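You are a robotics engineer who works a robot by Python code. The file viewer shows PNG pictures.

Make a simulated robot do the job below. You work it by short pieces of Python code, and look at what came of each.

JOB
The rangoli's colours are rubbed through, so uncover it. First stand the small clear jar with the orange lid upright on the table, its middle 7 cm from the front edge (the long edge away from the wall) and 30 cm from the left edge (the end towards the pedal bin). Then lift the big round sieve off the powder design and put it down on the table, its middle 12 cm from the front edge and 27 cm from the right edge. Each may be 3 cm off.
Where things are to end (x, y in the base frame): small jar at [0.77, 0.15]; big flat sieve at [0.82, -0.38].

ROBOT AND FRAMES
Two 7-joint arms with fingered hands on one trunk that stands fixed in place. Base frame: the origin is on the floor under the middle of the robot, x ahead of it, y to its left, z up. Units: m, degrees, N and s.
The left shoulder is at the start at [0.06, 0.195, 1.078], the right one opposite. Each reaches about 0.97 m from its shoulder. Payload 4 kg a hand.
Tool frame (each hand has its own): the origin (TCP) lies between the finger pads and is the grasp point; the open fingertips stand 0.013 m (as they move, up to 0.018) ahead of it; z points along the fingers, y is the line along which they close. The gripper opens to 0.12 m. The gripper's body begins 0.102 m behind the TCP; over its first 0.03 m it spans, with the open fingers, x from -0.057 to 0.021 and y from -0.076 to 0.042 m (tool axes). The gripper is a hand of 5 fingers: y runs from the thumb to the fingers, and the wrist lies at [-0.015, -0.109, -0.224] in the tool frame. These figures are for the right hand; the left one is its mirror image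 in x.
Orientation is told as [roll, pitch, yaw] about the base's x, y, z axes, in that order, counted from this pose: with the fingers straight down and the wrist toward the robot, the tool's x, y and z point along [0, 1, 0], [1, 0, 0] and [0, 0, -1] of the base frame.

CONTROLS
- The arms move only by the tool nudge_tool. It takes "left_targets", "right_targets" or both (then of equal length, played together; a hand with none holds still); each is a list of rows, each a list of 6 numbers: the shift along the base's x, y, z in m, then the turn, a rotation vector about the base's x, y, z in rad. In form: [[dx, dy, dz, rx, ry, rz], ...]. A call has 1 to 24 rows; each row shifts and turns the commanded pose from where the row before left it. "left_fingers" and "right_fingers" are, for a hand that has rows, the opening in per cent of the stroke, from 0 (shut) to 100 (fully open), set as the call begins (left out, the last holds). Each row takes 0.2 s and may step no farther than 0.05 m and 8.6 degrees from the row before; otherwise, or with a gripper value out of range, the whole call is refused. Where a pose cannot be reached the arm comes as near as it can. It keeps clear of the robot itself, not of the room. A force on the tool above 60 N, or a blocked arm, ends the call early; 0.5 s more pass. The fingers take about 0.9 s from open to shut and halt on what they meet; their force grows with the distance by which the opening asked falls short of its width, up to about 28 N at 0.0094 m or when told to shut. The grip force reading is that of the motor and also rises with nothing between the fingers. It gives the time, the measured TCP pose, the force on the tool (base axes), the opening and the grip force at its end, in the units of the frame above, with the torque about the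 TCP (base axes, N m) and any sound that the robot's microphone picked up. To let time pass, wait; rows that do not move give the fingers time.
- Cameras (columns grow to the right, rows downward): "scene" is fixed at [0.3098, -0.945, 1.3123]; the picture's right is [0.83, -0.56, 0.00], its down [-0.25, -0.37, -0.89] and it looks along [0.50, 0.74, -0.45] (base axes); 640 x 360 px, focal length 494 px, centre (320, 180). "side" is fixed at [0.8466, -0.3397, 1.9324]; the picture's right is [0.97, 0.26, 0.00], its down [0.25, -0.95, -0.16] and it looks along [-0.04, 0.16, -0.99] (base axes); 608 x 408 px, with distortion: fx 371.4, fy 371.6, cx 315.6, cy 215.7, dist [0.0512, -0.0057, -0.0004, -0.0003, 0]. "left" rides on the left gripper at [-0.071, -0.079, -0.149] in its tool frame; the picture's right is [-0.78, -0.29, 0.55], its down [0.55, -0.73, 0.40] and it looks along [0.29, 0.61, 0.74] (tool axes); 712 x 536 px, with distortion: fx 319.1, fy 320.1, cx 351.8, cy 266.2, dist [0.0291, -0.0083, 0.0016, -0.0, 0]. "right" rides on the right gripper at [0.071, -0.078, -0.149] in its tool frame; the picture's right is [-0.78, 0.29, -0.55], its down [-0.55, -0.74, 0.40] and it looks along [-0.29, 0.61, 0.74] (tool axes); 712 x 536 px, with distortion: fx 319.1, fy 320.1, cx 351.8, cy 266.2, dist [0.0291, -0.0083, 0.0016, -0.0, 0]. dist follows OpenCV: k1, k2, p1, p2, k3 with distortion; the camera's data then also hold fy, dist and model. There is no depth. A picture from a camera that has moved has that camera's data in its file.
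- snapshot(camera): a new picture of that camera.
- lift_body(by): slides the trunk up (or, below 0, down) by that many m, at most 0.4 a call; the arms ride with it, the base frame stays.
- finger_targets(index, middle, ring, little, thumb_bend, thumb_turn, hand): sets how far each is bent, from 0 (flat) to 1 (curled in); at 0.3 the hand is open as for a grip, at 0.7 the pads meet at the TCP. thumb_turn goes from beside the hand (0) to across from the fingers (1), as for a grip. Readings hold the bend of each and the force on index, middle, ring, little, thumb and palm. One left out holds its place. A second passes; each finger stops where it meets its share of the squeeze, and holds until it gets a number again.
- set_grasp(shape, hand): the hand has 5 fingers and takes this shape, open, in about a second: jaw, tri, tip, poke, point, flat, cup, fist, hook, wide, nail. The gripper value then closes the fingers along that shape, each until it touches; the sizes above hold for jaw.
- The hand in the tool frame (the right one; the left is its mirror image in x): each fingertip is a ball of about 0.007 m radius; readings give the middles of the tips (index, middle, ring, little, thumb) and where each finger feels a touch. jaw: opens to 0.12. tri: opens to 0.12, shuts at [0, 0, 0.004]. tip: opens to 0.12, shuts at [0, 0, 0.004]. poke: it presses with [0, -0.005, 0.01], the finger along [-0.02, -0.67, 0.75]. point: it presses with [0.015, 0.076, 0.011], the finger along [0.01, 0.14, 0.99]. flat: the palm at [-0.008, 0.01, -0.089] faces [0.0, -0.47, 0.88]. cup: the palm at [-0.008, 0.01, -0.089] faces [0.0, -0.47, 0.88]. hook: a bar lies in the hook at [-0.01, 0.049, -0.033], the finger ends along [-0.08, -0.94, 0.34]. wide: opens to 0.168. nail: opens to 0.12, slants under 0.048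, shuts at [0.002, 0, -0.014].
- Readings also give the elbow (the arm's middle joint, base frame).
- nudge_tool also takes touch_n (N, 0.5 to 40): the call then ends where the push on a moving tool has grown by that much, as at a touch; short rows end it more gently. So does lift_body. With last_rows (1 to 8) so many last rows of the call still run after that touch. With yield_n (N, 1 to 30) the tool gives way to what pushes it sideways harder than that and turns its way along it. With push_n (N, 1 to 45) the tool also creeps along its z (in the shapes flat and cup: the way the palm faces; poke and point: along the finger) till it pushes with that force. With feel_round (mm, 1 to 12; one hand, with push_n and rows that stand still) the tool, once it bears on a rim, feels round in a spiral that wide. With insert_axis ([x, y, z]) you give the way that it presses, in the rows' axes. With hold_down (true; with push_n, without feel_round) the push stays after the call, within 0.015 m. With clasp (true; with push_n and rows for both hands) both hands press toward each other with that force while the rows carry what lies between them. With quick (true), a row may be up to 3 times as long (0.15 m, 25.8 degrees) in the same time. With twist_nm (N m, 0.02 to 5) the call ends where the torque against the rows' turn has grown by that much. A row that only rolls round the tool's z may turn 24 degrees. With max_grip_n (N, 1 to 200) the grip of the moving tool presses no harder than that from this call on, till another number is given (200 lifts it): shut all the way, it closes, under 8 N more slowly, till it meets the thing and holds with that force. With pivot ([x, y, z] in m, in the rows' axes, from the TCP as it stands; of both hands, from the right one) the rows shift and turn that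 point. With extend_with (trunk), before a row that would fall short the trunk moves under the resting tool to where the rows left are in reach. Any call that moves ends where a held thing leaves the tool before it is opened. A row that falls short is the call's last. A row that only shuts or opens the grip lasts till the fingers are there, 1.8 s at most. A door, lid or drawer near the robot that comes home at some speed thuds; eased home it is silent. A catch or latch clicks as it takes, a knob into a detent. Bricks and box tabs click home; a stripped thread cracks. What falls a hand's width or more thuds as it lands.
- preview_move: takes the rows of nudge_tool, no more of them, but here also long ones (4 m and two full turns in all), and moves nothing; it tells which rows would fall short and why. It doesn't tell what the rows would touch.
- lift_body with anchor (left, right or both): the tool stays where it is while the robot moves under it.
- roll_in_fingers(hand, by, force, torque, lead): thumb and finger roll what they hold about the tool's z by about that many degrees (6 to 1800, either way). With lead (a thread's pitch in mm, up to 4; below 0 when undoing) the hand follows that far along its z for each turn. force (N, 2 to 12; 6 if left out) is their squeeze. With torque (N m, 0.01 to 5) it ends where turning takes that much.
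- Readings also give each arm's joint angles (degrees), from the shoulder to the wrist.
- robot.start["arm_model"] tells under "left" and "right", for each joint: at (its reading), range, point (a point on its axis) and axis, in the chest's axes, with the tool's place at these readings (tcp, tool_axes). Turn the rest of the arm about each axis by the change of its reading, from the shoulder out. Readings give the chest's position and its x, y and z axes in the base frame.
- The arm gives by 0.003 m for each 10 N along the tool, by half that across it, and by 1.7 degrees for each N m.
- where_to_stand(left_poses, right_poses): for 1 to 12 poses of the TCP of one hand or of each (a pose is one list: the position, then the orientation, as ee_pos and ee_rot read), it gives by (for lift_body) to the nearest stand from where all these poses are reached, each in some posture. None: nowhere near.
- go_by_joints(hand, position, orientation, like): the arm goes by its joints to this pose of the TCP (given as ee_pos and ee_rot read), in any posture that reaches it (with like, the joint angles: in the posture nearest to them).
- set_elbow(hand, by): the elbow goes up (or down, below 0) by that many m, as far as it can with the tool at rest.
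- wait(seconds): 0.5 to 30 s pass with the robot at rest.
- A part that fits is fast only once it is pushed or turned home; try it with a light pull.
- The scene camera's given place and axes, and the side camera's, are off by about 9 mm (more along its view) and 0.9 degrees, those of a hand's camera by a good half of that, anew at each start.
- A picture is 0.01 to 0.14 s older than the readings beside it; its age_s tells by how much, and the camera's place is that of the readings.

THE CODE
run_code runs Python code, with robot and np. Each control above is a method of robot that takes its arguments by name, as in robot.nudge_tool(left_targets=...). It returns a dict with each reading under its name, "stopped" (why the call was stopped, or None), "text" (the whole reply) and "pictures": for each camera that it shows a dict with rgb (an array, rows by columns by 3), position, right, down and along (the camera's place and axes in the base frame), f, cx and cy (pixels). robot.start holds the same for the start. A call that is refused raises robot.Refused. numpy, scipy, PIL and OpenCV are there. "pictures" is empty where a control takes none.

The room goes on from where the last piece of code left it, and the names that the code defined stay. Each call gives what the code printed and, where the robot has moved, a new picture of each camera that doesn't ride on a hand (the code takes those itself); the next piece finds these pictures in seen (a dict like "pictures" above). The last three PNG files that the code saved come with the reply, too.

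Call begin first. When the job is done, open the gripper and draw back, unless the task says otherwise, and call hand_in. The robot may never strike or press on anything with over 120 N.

Request:
begin()

```text
The code runs in /workdir/runs/start0.
t: 0.0
left_ee_pos: [0.6816, 0.1519, 1.0686]
left_ee_rot: [-0.1, 0.1, 0.0]
left_force: [0.5, -0.8, 0.3]
left_wrist_torque: [-0.01, 0.01, 0.03]
left_finger_gap: 0.1197
left_grip_force: 0.0
left_shape: jaw
left_bend: [0.3, 0.3, 0.3, 0.3, 0.3, 0.97]
left_finger forces: [0.1, 0.0, 0.0, 0.0, 0.1, 0.0]
left_fingertips: [[-0.0059, 0.0668, 0.005], [0.0116, 0.0663, 0.0047], [0.0278, 0.0679, -0.0006], [0.0424, 0.0688, -0.0169], [0.0003, -0.0668, 0.0014]]
left_joint angles: [-20.1, 23.5, -5.5, 98.9, -46.3, 32.8, 43.2]
left_elbow: [0.2253, 0.2464, 1.3862]
right_ee_pos: [0.4301, -0.3111, 1.0782]
right_ee_rot: [0.0, 0.0, -0.1]
right_force: [0.0, 0.2, -0.5]
right_wrist_torque: [-0.02, 0.0, 0.02]
right_finger_gap: 0.1196
right_grip_force: 0.0
right_shape: jaw
right_bend: [0.3, 0.3, 0.3, 0.3, 0.3, 0.97]
right_finger forces: [0.1, 0.0, 0.0, 0.0, 0.1, 0.0]
right_fingertips: [[0.006, 0.0671, 0.005], [-0.0113, 0.0668, 0.0053], [-0.0277, 0.068, 0.0003], [-0.043, 0.0685, -0.0177], [0.0002, -0.0667, 0.0019]]
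right_joint angles: [25.6, -21.0, 22.9, 133.7, -15.3, 27.9, 3.1]
right_elbow: [-0.0165, -0.2615, 1.4152]
trunk travel left (down, up): [-0.5, 0.09]
chest position: [0.0023, -0.0004, 1.0779]
chest axes: [[1.0, -0.0002, -0.0013], [0.0002, 1.0, 0.0003], [0.0013, -0.0003, 1.0]]
at 0 s; pictures: scene, side
```

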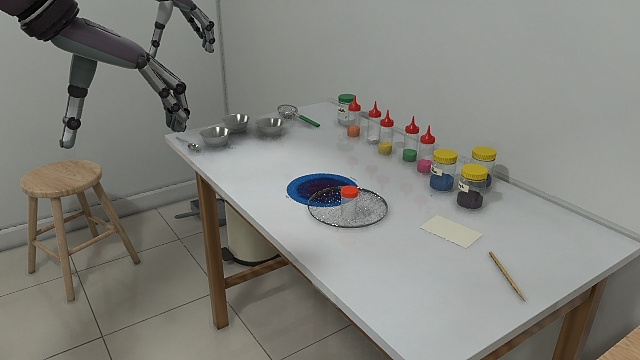

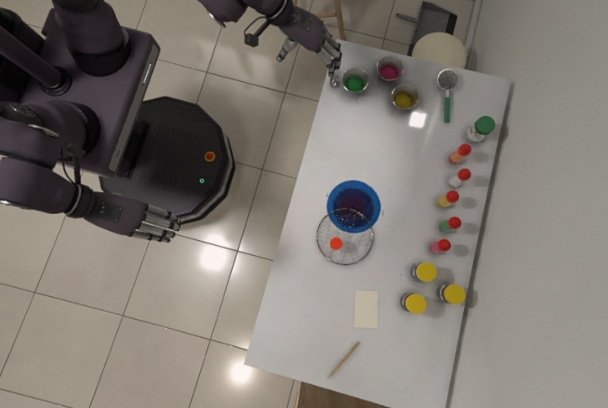

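```python
import numpy as np, cv2
from PIL import Image
print(robot.start.keys())
for k,v in robot.start['pictures'].items():
    print(k,{a:(b if a!='rgb' else b.shape) for a,b in v.items()})
print(robot.start['arm_model'])
def save(name,rgb,box=None,s=1):
    im=Image.fromarray(rgb)
    if box: im=im.crop(box)
    if s!=1: im=im.resize((int(im.width*s),int(im.height*s)),Image.BICUBIC)
    im.save(name+'.png')
P=robot.start['pictures']
save('a',P['scene']['rgb'],(270,150,410,250),7)
save('b',P['side']['rgb'],(295,165,405,285),7)
r=robot.snapshot(camera='left'); print(r.keys())
L=r['pictures']['left']
r=robot.snapshot(camera='right')
R=r['pictures']['right']
save('c',np.hstack([L['rgb'],R['rgb']]))
print({a:b for a,b in R.items() if a!='rgb'})
```

```text
dict_keys(['stopped', 'text', 't', 'left_ee_pos', 'left_ee_rot', 'left_force', 'left_wrist_torque', 'left_finger_gap', 'left_grip_force', 'left_shape', 'left_bend', 'left_finger forces', 'left_fingertips', 'left_joint angles', 'left_elbow', 'right_ee_pos', 'right_ee_rot', 'right_force', 'right_wrist_torque', 'right_finger_gap', 'right_grip_force', 'right_shape', 'right_bend', 'right_finger forces', 'right_fingertips', 'right_joint angles', 'right_elbow', 'trunk travel left (down, up)', 'chest position', 'chest axes', 'pictures', 'arm_model'])
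scene {'position': array([ 0.3098, -0.945 ,  1.3123]), 'right': array([ 0.8263, -0.5632,  0.    ]), 'down': array([-0.2528, -0.3709, -0.8936]), 'along': array([ 0.5033,  0.7384, -0.4488]), 'f': 494.5, 'cx': 320.0, 'cy': 180.0, 'age_s': 0.053, 'rgb': (360, 640, 3)}
right {'position': array([ 0.3532, -0.2402,  1.2261]), 'right': array([ 0.2922, -0.7839,  0.5477]), 'down': array([-0.7347, -0.5507, -0.3962]), 'along': array([ 0.6123, -0.2866, -0.7368]), 'f': 319.1, 'cx': 351.8, 'cy': 266.2, 'fy': 320.1, 'dist': array([ 0.0291, -0.0083,  0.0016, -0.    ,  0.    ]), 'model': 'radial', 'age_s': 0.037, 'rgb': (536, 712, 3)}
left {'position': array([0.6023, 0.0812, 1.2174]), 'right': array([-0.2904, -0.7854, -0.5466]), 'down': array([-0.7361,  0.5484, -0.3969]), 'along': array([ 0.6115,  0.2871, -0.7373]), 'f': 319.1, 'cx': 351.8, 'cy': 266.2, 'fy': 320.1, 'dist': array([ 0.0291, -0.0083,  0.0016, -0.    ,  0.    ]), 'model': 'radial', 'age_s': 0.045, 'rgb': (536, 712, 3)}
side {'position': array([ 0.8466, -0.3397,  1.9324]), 'right': array([0.9669, 0.2551, 0.    ]), 'down': array([ 0.2516, -0.9538, -0.1643]), 'along': array([-0.0419,  0.1589, -0.9864]), 'f': 371.4, 'cx': 315.6, 'cy': 215.7, 'fy': 371.6, 'dist': array([ 0.0512, -0.0057, -0.0004, -0.0003,  0.    ]), 'model': 'radial', 'age_s': 0.083, 'rgb': (408, 608, 3)}
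{'left': {'at': [-20.11, 23.54, -5.47, 98.86, -46.34, 32.83, 43.22], 'range': [[-129.0, 129.0], [-84.0, 118.0], [-147.0, 147.0], [2.0, 147.0], [-164.0, 164.0], [-115.0, 115.0], [-172.0, 172.0]], 'point': [[0.0588, 0.1379, -0.1558], [0.0586, 0.1949, 0.0003], [0.0981, 0.2145, 0.0964], [0.2238, 0.2473, 0.3093], [0.3359, 0.2101, 0.2926], [0.569, 0.168, 0.2155], [0.6113, 0.168, 0.1597]], 'axis': [[-0.0013, 0.3432, 0.9393], [0.3442, 0.882, -0.3218], [-0.3739, -0.1856, -0.9087], [0.2606, 0.9193, -0.295], [-0.8219, 0.3716, 0.4318], [0.5464, 0.7287, 0.4129], [-0.6033, 0.0003, 0.7976]], 'slides': [False, False, False, False, False, False, False], 'tcp': [0.6781, 0.1529, -0.008], 'tool_axes': [[0.0002, 1.0, -0.0003], [1.0, -0.0002, 0.0018], [0.0018, -0.0003, -1.0]]}, 'right': {'at': [25.57, -20.98, 22.87, 133.72, -15.34, 27.95, 3.08], 'range': [[-129.0, 129.0], [-84.0, 118.0], [-147.0, 147.0], [2.0, 147.0], [-164.0, 164.0], [-115.0, 115.0], [-172.0, 172.0]], 'point': [[0.0588, -0.1374, -0.1557], [0.0586, -0.1943, 0.0004], [0.0243, -0.2128, 0.0987], [-0.0201, -0.2609, 0.3394], [0.0982, -0.2663, 0.3248], [0.3188, -0.325, 0.2252], [0.361, -0.3251, 0.1694]], 'axis': [[0.0013, 0.3426, -0.9395], [0.4313, 0.8474, 0.3097], [-0.3242, -0.1747, 0.9297], [0.0701, 0.9757, 0.2078], [0.9059, 0.025, -0.4228], [-0.0429, 0.9985, -0.0329], [0.6027, -0.0004, -0.798]], 'slides': [False, False, False, False, False, False, False], 'tcp': [0.4277, -0.3102, 0.0016], 'tool_axes': [[0.0, 1.0, -0.0005], [1.0, 0.0, 0.0011], [0.0011, -0.0005, -1.0]]}}
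dict_keys(['stopped', 'text', 'taken', 'pictures'])
{'position': array([ 0.3532, -0.2402,  1.2261]), 'right': array([ 0.2922, -0.7839,  0.5477]), 'down': array([-0.7347, -0.5507, -0.3962]), 'along': array([ 0.6123, -0.2866, -0.7368]), 'f': 319.1, 'cx': 351.8, 'cy': 266.2, 'fy': 320.1, 'dist': array([ 0.0291, -0.0083,  0.0016, -0.    ,  0.    ]), 'model': 'radial', 'age_s': 0.037}
at 0 s; pictures: a.png, b.png, c.png
```

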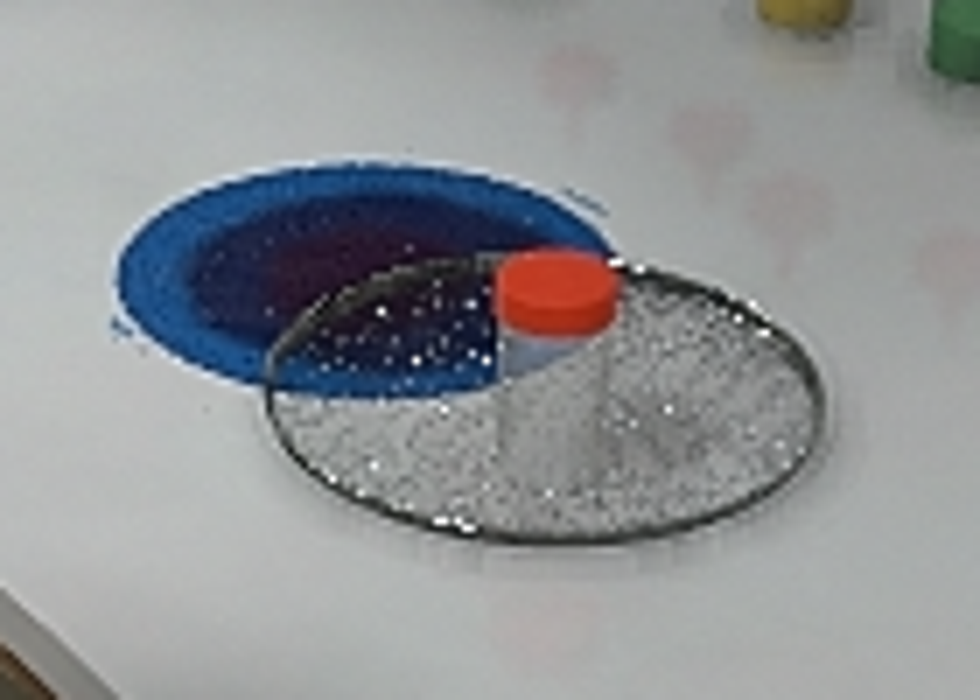

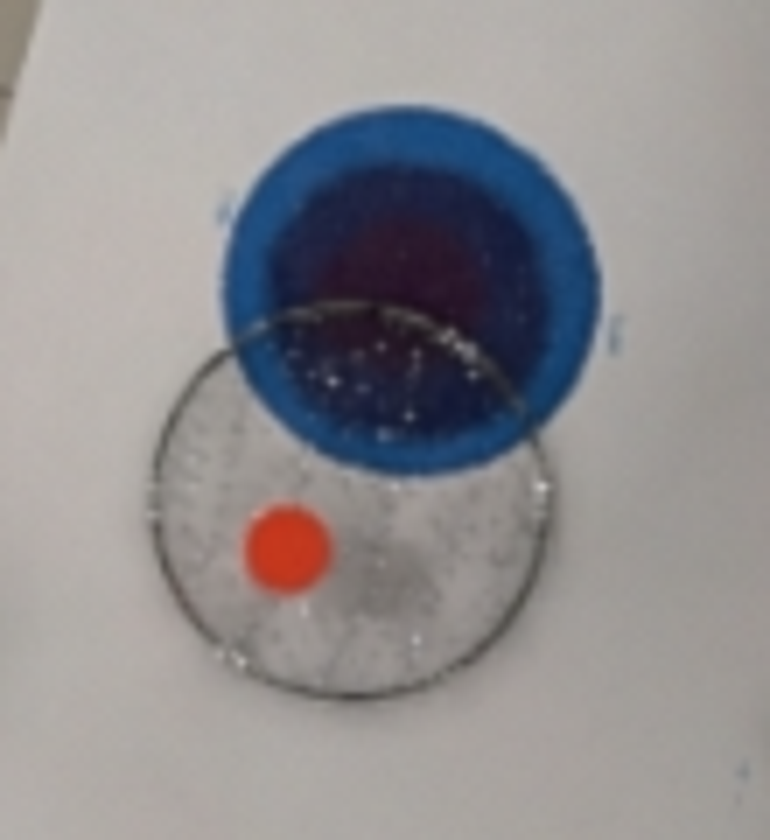

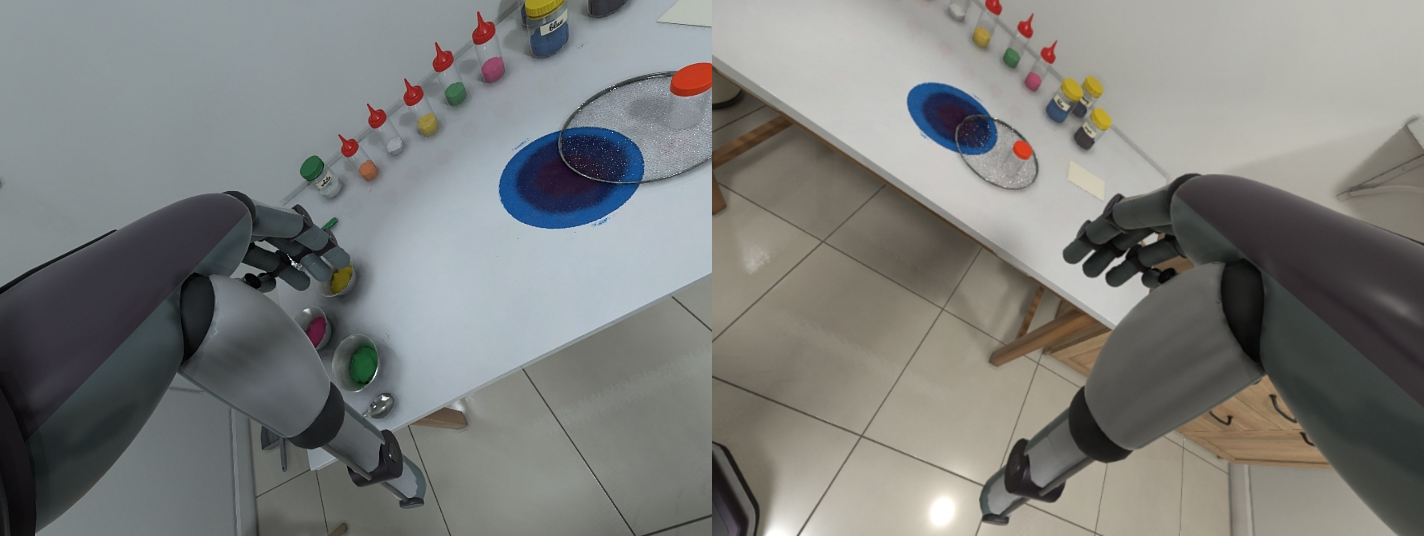

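```python
from scipy.spatial.transform import Rotation as Rot
from scipy.optimize import least_squares
def KD(c):
    K=np.array([[c['f'],0,c['cx']],[0,c.get('fy',c['f']),c['cy']],[0,0,1.]])
    return K,np.array(c.get('dist',np.zeros(5)),float)
def Rc(c): return np.array([c['right'],c['down'],c['along']]).T
def ray(c,uv):
    K,D=KD(c)
    p=cv2.undistortPoints(np.array(uv,float).reshape(-1,1,2),K,D).reshape(-1,2)
    d=np.c_[p,np.ones(len(p))]@Rc(c).T
    return d/np.linalg.norm(d,axis=1)[:,None]
def onz(c,uv,z):
    d=ray(c,uv); o=np.array(c['position'])
    return o+d*((z-o[2])/d[:,2])[:,None]
def proj(c,X):
    K,D=KD(c)
    Xc=(np.array(X,float).reshape(-1,3)-c['position'])@Rc(c)
    return cv2.projectPoints(Xc,np.zeros(3),np.zeros(3),K,D)[0].reshape(-1,2)
def tri(obs):
    A=np.zeros((3,3));b=np.zeros(3)
    for c,uv in obs:
        d=ray(c,uv)[0];M=np.eye(3)-np.outer(d,d);A+=M;b+=M@c['position']
    X=np.linalg.solve(A,b)
    return X,[np.round(proj(c,X)[0]-uv,1) for c,uv in obs]
np.set_printoptions(precision=4,suppress=True,linewidth=160)
S0,T0,L0,R0=P['scene'],P['side'],L,R
print('lid',tri([(S0,(270+558/7,150+277/7)),(T0,(295+288/7-.5,165+550/7-.5)),(L0,(693,76)),(R0,(1023-712,148))]))
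print('design',tri([(S0,(270+368/7,150+277/7)),(T0,(295+412/7-.5,165+290/7-.5)),(L0,(573,175)),(R0,(953-712,118))]))
print('corner fl',tri([(S0,(165,137)),(L0,(311,470))]))
print('card',tri([(S0,(420,227)),(T0,(355,290))]))
for z in (0.74,0.76,0.78,0.8):
    print(z,onz(T0,[(245,363),(513,79),(339,41),(354,206)],z)[:,:2].ravel())
save('a',L['rgb'],(480,40,712,240),5)
save('b',R['rgb'],(180,60,350,210),6)
```

```text
lid (array([ 0.8735, -0.2279,  0.8266]), [array([-0. ,  2.7]), array([-1.7,  0.1]), array([-3.8, -0.9]), array([ 0.7, -3.3])])
design (array([ 0.8946, -0.0945,  0.7622]), [array([-0.8,  2.4]), array([-3.8,  0.6]), array([-11.1,   0.1]), array([ 3.9, -1.8])])
corner fl (array([0.695 , 0.4351, 0.772 ]), [array([-0.9,  0. ]), array([ 0. , -2.1])])
card (array([ 0.972 , -0.3435,  0.7666]), [array([ 0.8, -0. ]), array([-0.3, -0.5])])
0.74 [ 0.7046 -0.639   1.3244  0.4781  0.7175  0.4702  0.9091 -0.0846]
0.76 [ 0.707  -0.634   1.3164  0.4644  0.7197  0.4566  0.908  -0.0888]
0.78 [ 0.7094 -0.629   1.3084  0.4507  0.7218  0.443   0.907  -0.0931]
0.8 [ 0.7118 -0.6239  1.3003  0.4369  0.724   0.4295  0.9059 -0.0974]
at 0 s; pictures: a.png, b.png
```

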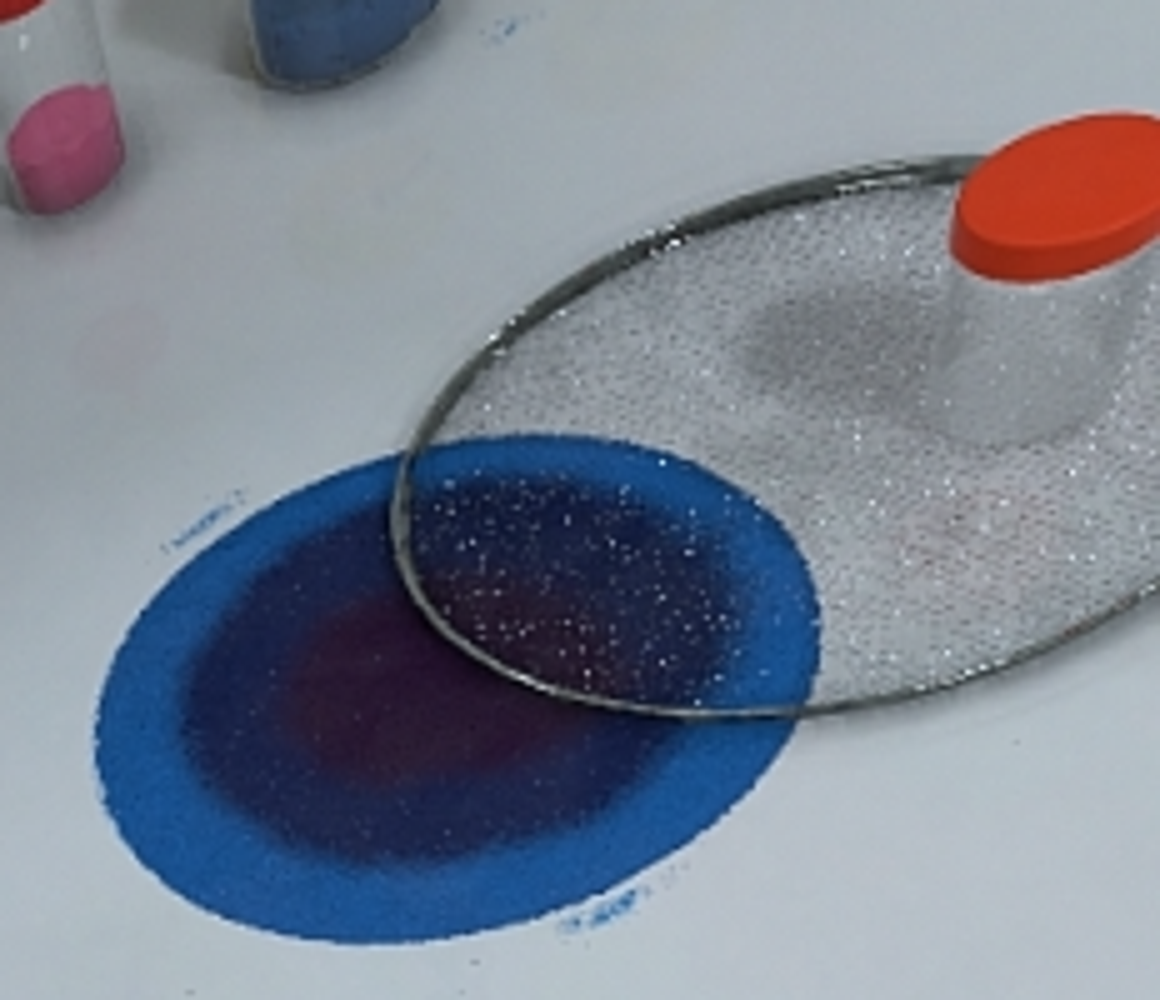

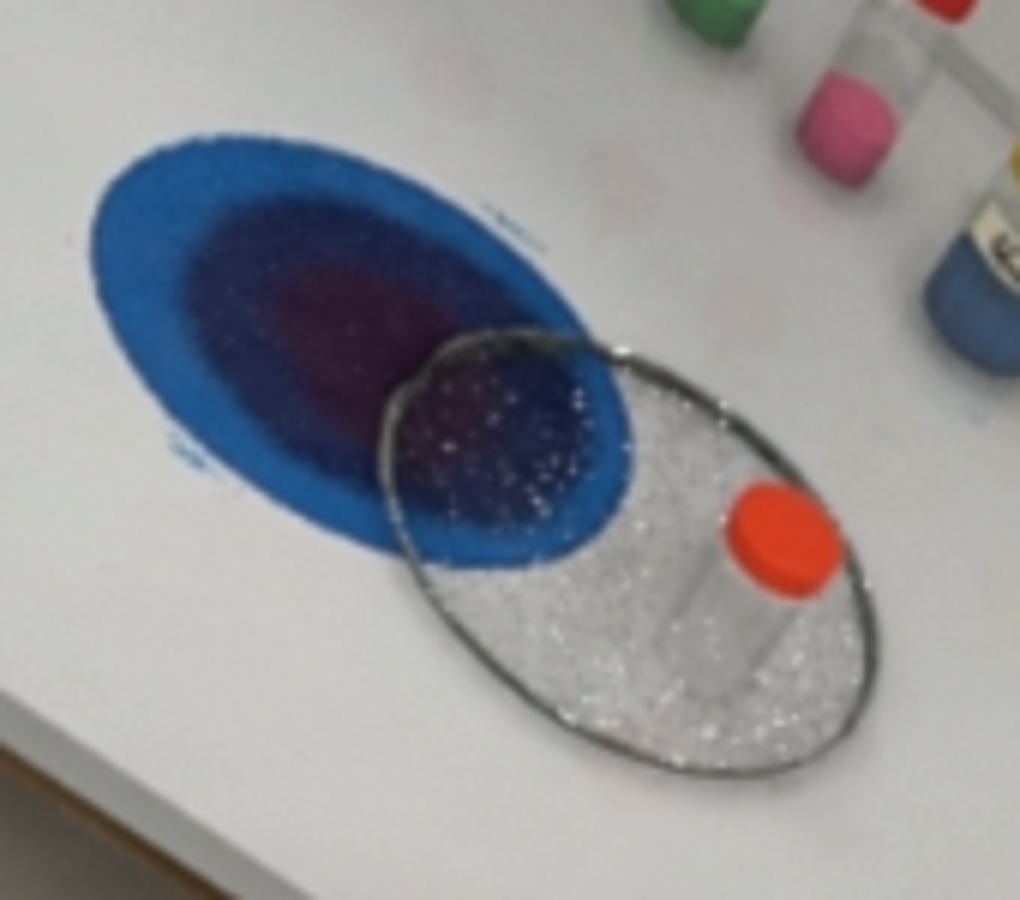

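```python
RB=np.array([[0,1,0],[1,0,0],[0,0,-1.]]).T
def rpy2R(r): return Rot.from_euler('xyz',r,degrees=True).as_matrix()@RB
def R2rpy(Rm): return Rot.from_matrix(Rm@RB.T).as_euler('xyz',degrees=True)
def mkR(yaw,tilt=0,pitch=0):
    # tilt: about closing axis (+ = fingers lean toward base +y before yaw); pitch + = fingers lean toward tool y
    return Rot.from_euler('z',yaw,degrees=True).as_matrix()@Rot.from_euler('y',-pitch,degrees=True).as_matrix()@Rot.from_euler('x',tilt,degrees=True).as_matrix()@RB
st=dict(robot.start)
cmd={h:(np.array(st[h+'_ee_pos']),rpy2R(st[h+'_ee_rot'])) for h in('left','right')}
def upd(r):
    st.update({k:v for k,v in r.items() if k!='pictures'}); return r
def meas(h): return np.array(st[h+'_ee_pos']),rpy2R(st[h+'_ee_rot'])
def rows_to(h,p,Rm=None,step=0.03,ang=6,n=None):
    p0,R0_=meas(h)
    if Rm is None: Rm=R0_
    d=np.array(p)-p0; rv=Rot.from_matrix(Rm@R0_.T).as_rotvec()
    if n is None: n=int(max(1,np.ceil(np.linalg.norm(d)/step),np.ceil(np.degrees(np.linalg.norm(rv))/ang)))
    return [list(map(float,np.r_[d,rv]/n))]*n
def show(h,full=False):
    ks=['ee_pos','ee_rot','force','wrist_torque','finger_gap','grip_force','finger forces']+(['bend','fingertips','joint angles','elbow'] if full else [])
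    print('t',st['t'],'stopped',st['stopped'],h,'; '.join(f"{k} {st.get(h+'_'+k)}" for k in ks))
def go(h,p,Rm=None,step=0.03,ang=6,**kw):
    rows=rows_to(h,p,Rm,step,ang)
    for i in range(0,len(rows),24):
        r=upd(robot.nudge_tool(**{h+'_targets':rows[i:i+24]},**kw))
        if r['stopped']: break
    show(h); return r
def snap(c): return robot.snapshot(camera=c)['pictures'][c]
def prev(h,p,Rm):
    r=robot.preview_move(**{h+'_targets':rows_to(h,p,Rm,n=4)}); print(r['text'])
prev('right',[0.76,-0.27,0.92],mkR(0))
prev('right',[0.875,-0.227,0.815],mkR(-40,25))
prev('right',[0.875,-0.227,0.815],mkR(0,0))
r=go('right',[0.75,-0.27,0.92],mkR(0))
print(r['text'])
R1=snap('right'); save('a',R1['rgb'],None,2)
```

```text
every row is in reach
right fingertips at the last pose, as now bent (base frame): [[0.826, -0.263, 0.915], [0.826, -0.28, 0.915], [0.828, -0.297, 0.92], [0.829, -0.312, 0.938], [0.692, -0.269, 0.918]]
every row is in reach
right fingertips at the last pose, as now bent (base frame): [[0.931, -0.264, 0.813], [0.921, -0.275, 0.806], [0.91, -0.29, 0.804], [0.897, -0.306, 0.814], [0.823, -0.183, 0.814]]
every row is in reach
right fingertips at the last pose, as now bent (base frame): [[0.941, -0.22, 0.81], [0.941, -0.237, 0.81], [0.942, -0.254, 0.815], [0.943, -0.269, 0.833], [0.807, -0.227, 0.813]]
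t 3.6 stopped None right ee_pos [0.7499, -0.2698, 0.9207]; ee_rot [0.0, 0.0, -0.1]; force [0.3, 0.2, 0.5]; wrist_torque [-0.01, -0.03, -0.01]; finger_gap 0.1197; grip_force 0.2; finger forces [0.1, 0.0, 0.1, 0.1, 0.0, 0.1]
t: 3.6
left_ee_pos: [0.6814, 0.1518, 1.0686]
left_ee_rot: [-0.1, 0.1, 0.0]
left_force: [0.2, -0.1, -0.3]
left_wrist_torque: [-0.02, 0.02, -0.03]
left_finger_gap: 0.1197
left_grip_force: 0.0
left_shape: jaw
left_bend: [0.3, 0.3, 0.3, 0.3, 0.3, 0.97]
left_finger forces: [0.1, 0.0, 0.0, 0.1, 0.0, 0.1]
left_fingertips: [[-0.0059, 0.0668, 0.005], [0.0116, 0.0663, 0.0047], [0.0278, 0.0679, -0.0006], [0.0424, 0.0688, -0.0169], [0.0003, -0.0668, 0.0014]]
left_joint angles: [-20.2, 23.3, -5.5, 99.1, -46.4, 32.9, 43.3]
left_elbow: [0.2249, 0.2471, 1.387]
right_ee_pos: [0.7499, -0.2698, 0.9207]
right_ee_rot: [0.0, 0.0, -0.1]
right_force: [0.3, 0.2, 0.5]
right_wrist_torque: [-0.01, -0.03, -0.01]
right_finger_gap: 0.1197
right_grip_force: 0.2
right_shape: jaw
right_bend: [0.3, 0.3, 0.3, 0.3, 0.3, 0.97]
right_finger forces: [0.1, 0.0, 0.1, 0.1, 0.0, 0.1]
right_fingertips: [[0.006, 0.0671, 0.005], [-0.0113, 0.0668, 0.0053], [-0.0277, 0.068, 0.0003], [-0.043, 0.0685, -0.0177], [0.0002, -0.0667, 0.0019]]
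right_joint angles: [25.1, 41.8, 30.3, 92.6, -80.9, 30.0, 51.7]
right_elbow: [0.3031, -0.3657, 1.2723]
right joints allow a turn about the tool's z of: [110.0, -80.0]
trunk travel left (down, up): [-0.5, 0.09]
chest position: [0.0022, -0.0015, 1.0765]
chest axes: [[1.0, 0.0001, -0.0025], [-0.0001, 1.0, 0.0004], [0.0025, -0.0004, 1.0]]
at 4 s; pictures: scene, side, a.png
```

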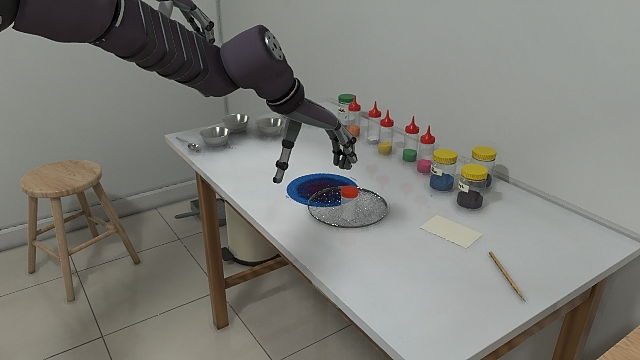

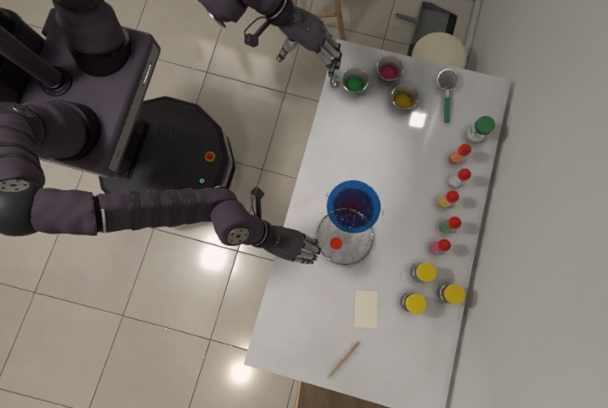

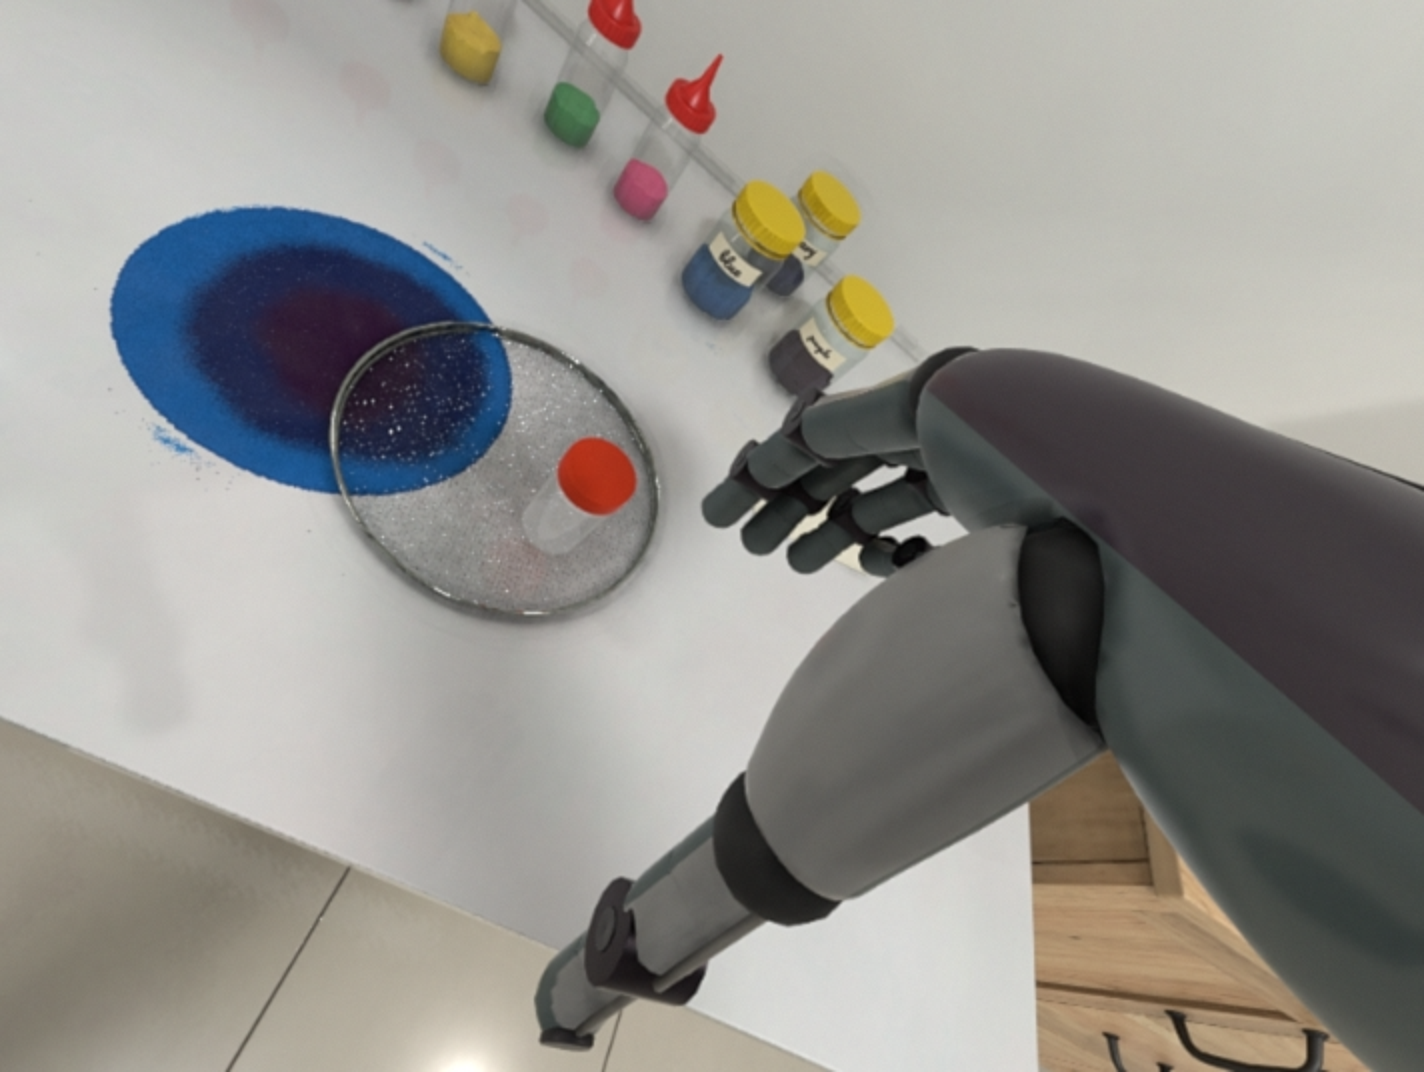

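```python
save('a',R1['rgb'],(150,145,350,325),6)
r=go('right',[0.80,-0.27,0.885],mkR(0))
R2=snap('right'); save('b',R2['rgb'],(130,130,430,400),4)
r=go('left',[0.76,0.0,0.89],mkR(-45))
L1=snap('left'); save('c',L1['rgb'],None,2)
```

```text
t 4.8 stopped None right ee_pos [0.7988, -0.2699, 0.8842]; ee_rot [0.1, 0.1, -0.1]; force [0.0, 0.2, -0.2]; wrist_torque [-0.04, 0.0, 0.01]; finger_gap 0.1197; grip_force 0.2; finger forces [0.0, 0.0, 0.0, 0.1, 0.0, 0.1]
t 7.9 stopped None left ee_pos [0.7583, 0.0004, 0.8894]; ee_rot [0.0, 0.2, -45.0]; force [0.1, 0.2, -0.1]; wrist_torque [-0.01, 0.0, 0.02]; finger_gap 0.1197; grip_force 0.0; finger forces [0.1, 0.1, 0.1, 0.0, 0.1, 0.0]
at 8 s; pictures: scene, side, a.png, b.png, c.png
```

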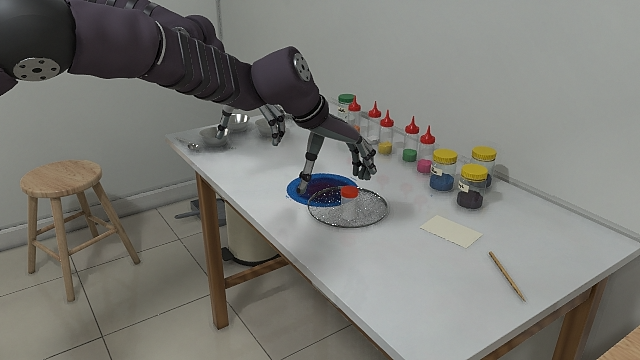

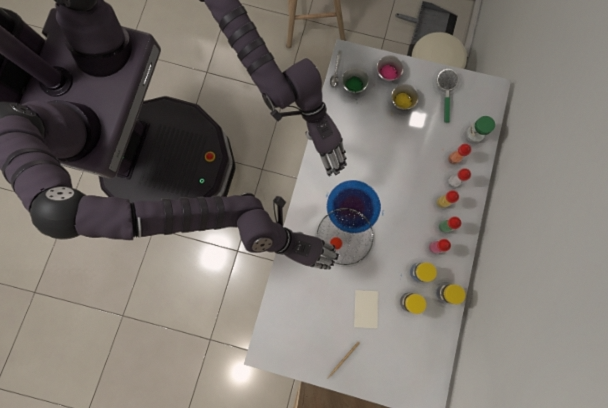

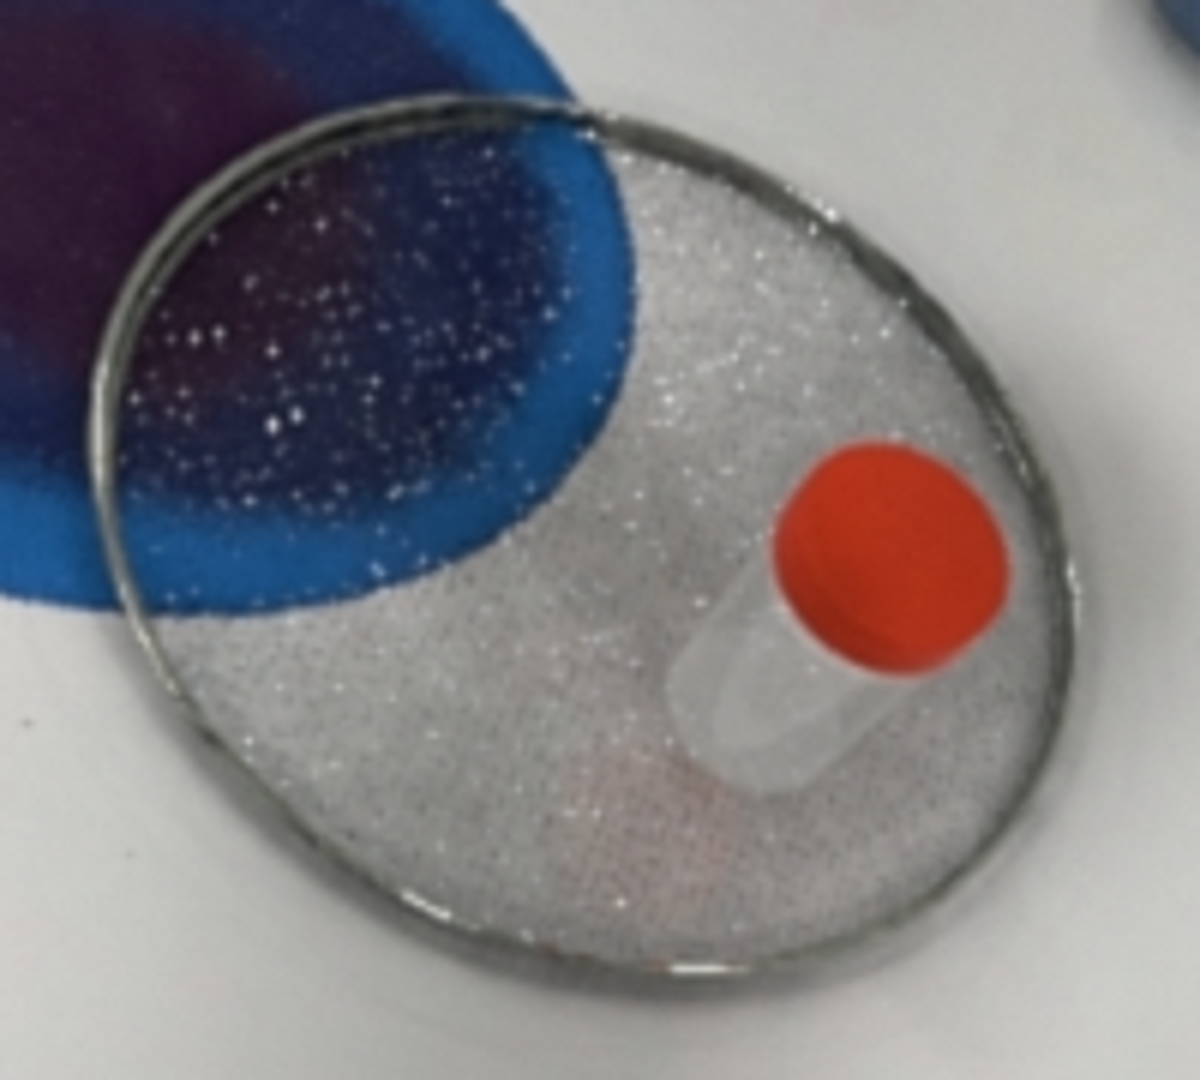

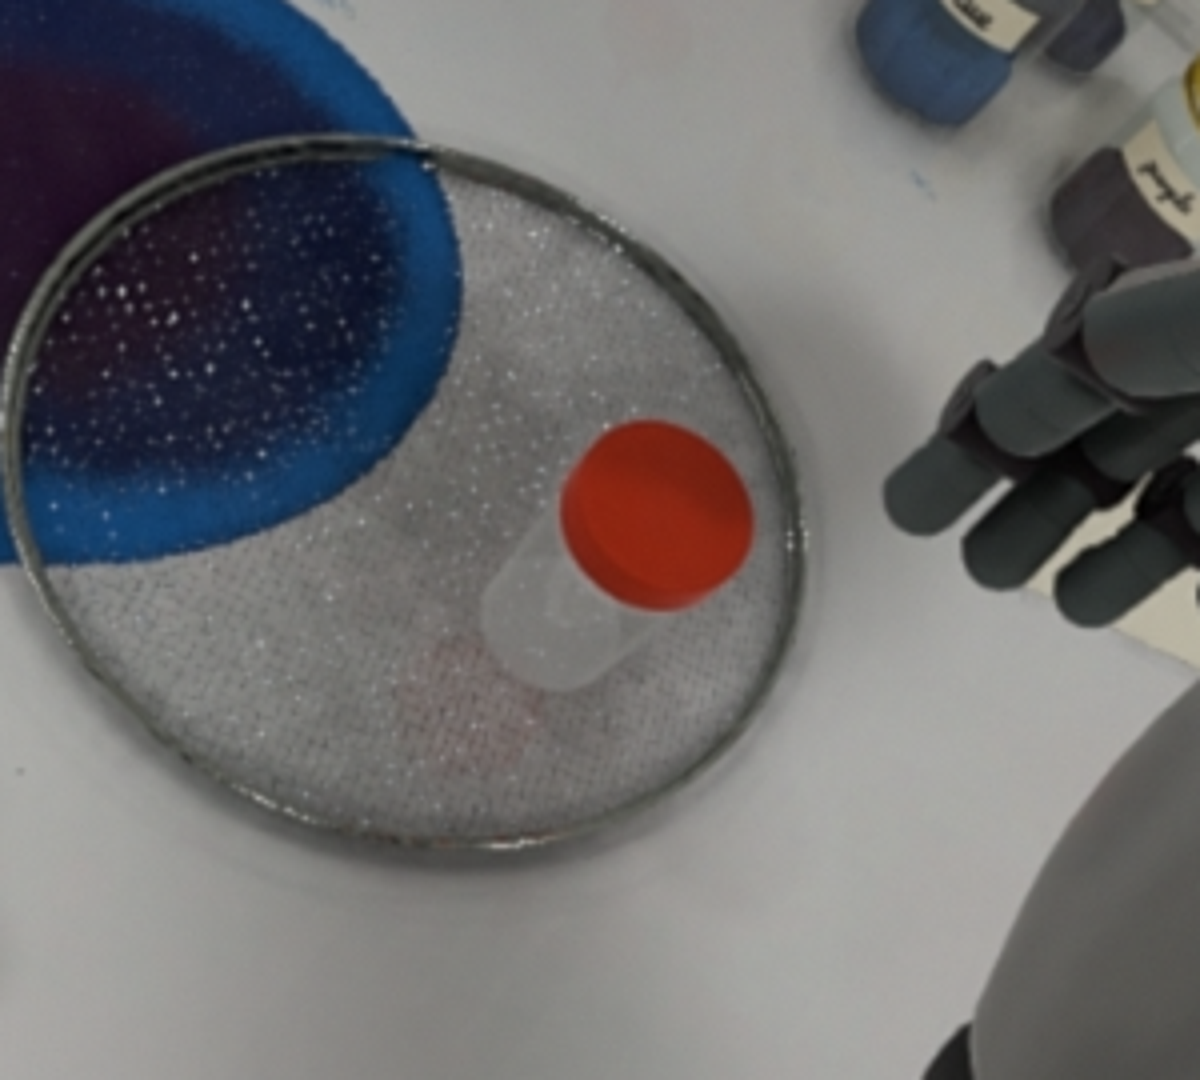

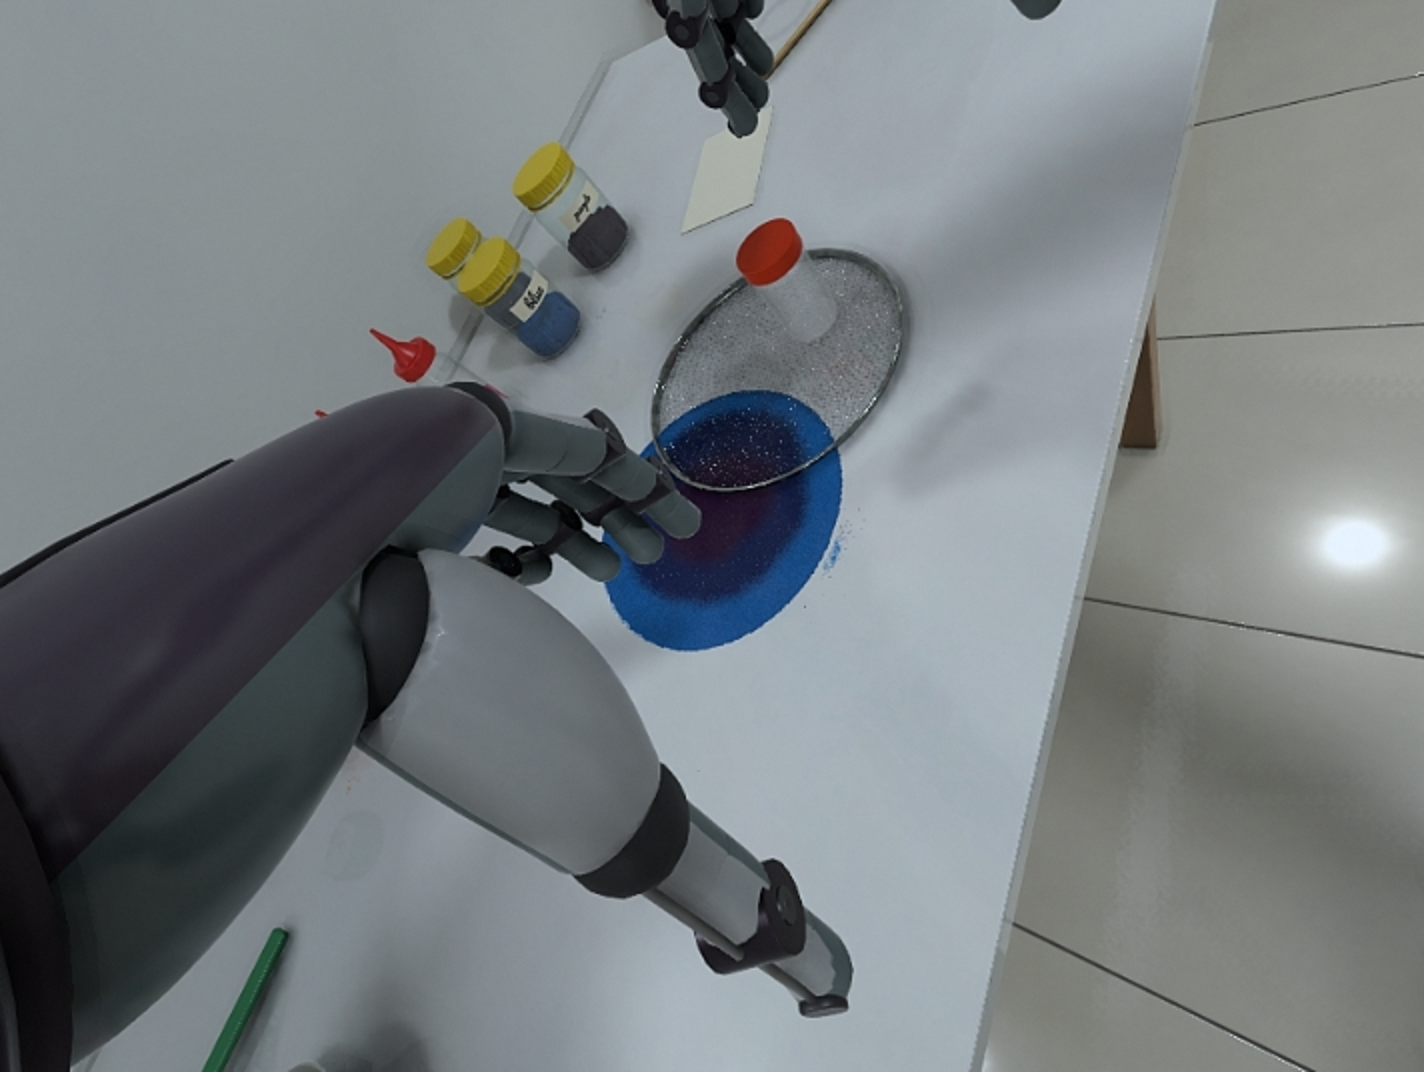

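```python
views={'S0':('scene',S0),'T0':('side',T0),'L0':('left',L0),'R0':('right',R0),'R1':('right',R1),'R2':('right',R2),'L1':('left',L1)}
def contour(c,kind,near,up=4):
    im=cv2.resize(c['rgb'],None,fx=up,fy=up,interpolation=cv2.INTER_CUBIC).astype(np.float32)
    r,g,b=im[...,0],im[...,1],im[...,2]
    if kind=='lid': m=(r-g)>0.33*(r+1)+8
    else: m=(b-r)>45
    n,lab,stats,cen=cv2.connectedComponentsWithStats(m.astype(np.uint8))
    if kind=='lid':
        uv=(proj(c,near)[0]+.5)*up
        ok=[i for i in range(1,n) if stats[i,4]>300]
        i=min(ok,key=lambda i:np.linalg.norm(cen[i]-uv)); mm=lab==i
        pts=max(cv2.findContours(mm.astype(np.uint8),cv2.RETR_EXTERNAL,cv2.CHAIN_APPROX_NONE)[0],key=len).reshape(-1,2)
        return (pts+.5)/up-.5
    cs=cv2.findContours(m.astype(np.uint8),cv2.RETR_EXTERNAL,cv2.CHAIN_APPROX_NONE)[0]
    pts=np.vstack([x.reshape(-1,2) for x in cs if len(x)>60]); pts=(pts+.5)/up-.5
    X=onz(c,pts,0.76); d=X[:,:2]-near[:2]; rr=np.linalg.norm(d,axis=1); k=rr<0.11
    pts,d,rr=pts[k],d[k],rr[k]; a=(np.degrees(np.arctan2(d[:,1],d[:,0]))//5).astype(int)
    out=[]
    for u in np.unique(a):
        j=np.where(a==u)[0]; j=j[np.argsort(rr[j])[-1]]
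        if rr[j]>0.068: out.append(pts[j])
    return np.array(out)
lidc={k:contour(c,'lid',np.array([.875,-.227,.822])) for k,(n,c) in views.items()}
desc={k:contour(c,'des',np.array([.90,-.09,.76])) for k,(n,c) in views.items()}
names=['scene','side','left','right']
def corr(c,x):
    Rm=Rc(c); c2=dict(c); c2['position']=c['position']+Rm@x[:3]
    R2_=Rm@Rot.from_rotvec(x[3:6]).as_matrix(); c2['right'],c2['down'],c2['along']=R2_.T; return c2
th=np.linspace(0,2*np.pi,72,endpoint=False); U=np.c_[np.cos(th),np.sin(th)]
def circ(cx,cy,z,r): return np.c_[cx+r*U[:,0],cy+r*U[:,1],np.full(len(U),z)]
dirs=U[::3]
def resid(x):
    out=[]
    for i,n in enumerate(names):
        s=1 if i<2 else .6
        out+=list(x[6*i:6*i+3]/(0.006*s)*2)+list(x[6*i+3:6*i+6]/(0.01*s)*2)
    dx,dy,dz,dr,lx,ly,lz,lr,lh=x[24:33]
    for k,(n,c) in views.items():
        i=names.index(n); c2=corr(c,x[6*i:6*i+6])
        X=onz(c2,desc[k],dz); dist=np.linalg.norm(X-c2['position'],axis=1)
        out+=list((np.linalg.norm(X[:,:2]-[dx,dy],axis=1)-dr)/dist*c['f']*0.8)
        if k!='L0':
            uv=proj(c2,np.vstack([circ(lx,ly,lz,lr),circ(lx,ly,lz-lh,lr)]))
            out+=list(((uv@dirs.T).max(0)-(lidc[k]@dirs.T).max(0))*1.5)
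    return np.array(out)
x0=np.r_[np.zeros(24),.9,-.09,.76,.085,.875,-.227,.827,.019,.012]
sol=least_squares(resid,x0,loss='soft_l1',x_scale=0.01)
print(sol.x[:24].reshape(4,6),sol.x[24:],np.median(abs(sol.fun)))
CAL={n:sol.x[6*i:6*i+6] for i,n in enumerate(names)}
def cc(n,c): return corr(c,CAL[n])
def overlay(c,Xs,box,s,cols=None):
    im=np.array(Image.fromarray(c['rgb']).crop(box).resize((int((box[2]-box[0])*s),int((box[3]-box[1])*s)),Image.BICUBIC))
    cols=cols or [(0,255,0),(255,255,0),(255,0,255),(0,255,255),(255,0,0)]
    for j,X in enumerate(Xs):
        for u in proj(c,X): cv2.circle(im,(int((u[0]+.5-box[0])*s),int((u[1]+.5-box[1])*s)),2,cols[j%len(cols)],-1)
    return im
dx,dy,dz,dr,lx,ly,lz,lr,lh=sol.x[24:33]
p,Rm=meas('right'); tips=p+np.array(st['right_fingertips'])@Rm.T
save('a',overlay(cc('right',R2),[circ(dx,dy,dz,dr),circ(lx,ly,lz,lr),circ(lx,ly,dz+.002,lr*.92),tips],(0,60,500,536),2.6))
p,Rm=meas('left'); tipsl=p+np.array(st['left_fingertips'])@Rm.T
save('b',overlay(cc('left',L1),[circ(dx,dy,dz,dr),circ(lx,ly,lz,lr),circ(lx,ly,dz+.002,lr*.92),np.vstack([tipsl,tips])],(250,0,500,536),2.6))
```

```text
[[ 0.0018  0.0079 -0.0084 -0.0001 -0.0003 -0.0014]
 [-0.0012  0.0013 -0.003  -0.0033 -0.0084 -0.0025]
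 [ 0.0001 -0.0032 -0.0061 -0.0009 -0.0029  0.0019]
 [-0.0015  0.0013  0.0026  0.0062  0.0105  0.0014]] [ 0.8949 -0.0974  0.7635  0.0858  0.8701 -0.2336  0.8287  0.0182  0.0101] 0.2968715226595162
at 8 s; pictures: a.png, b.png
```

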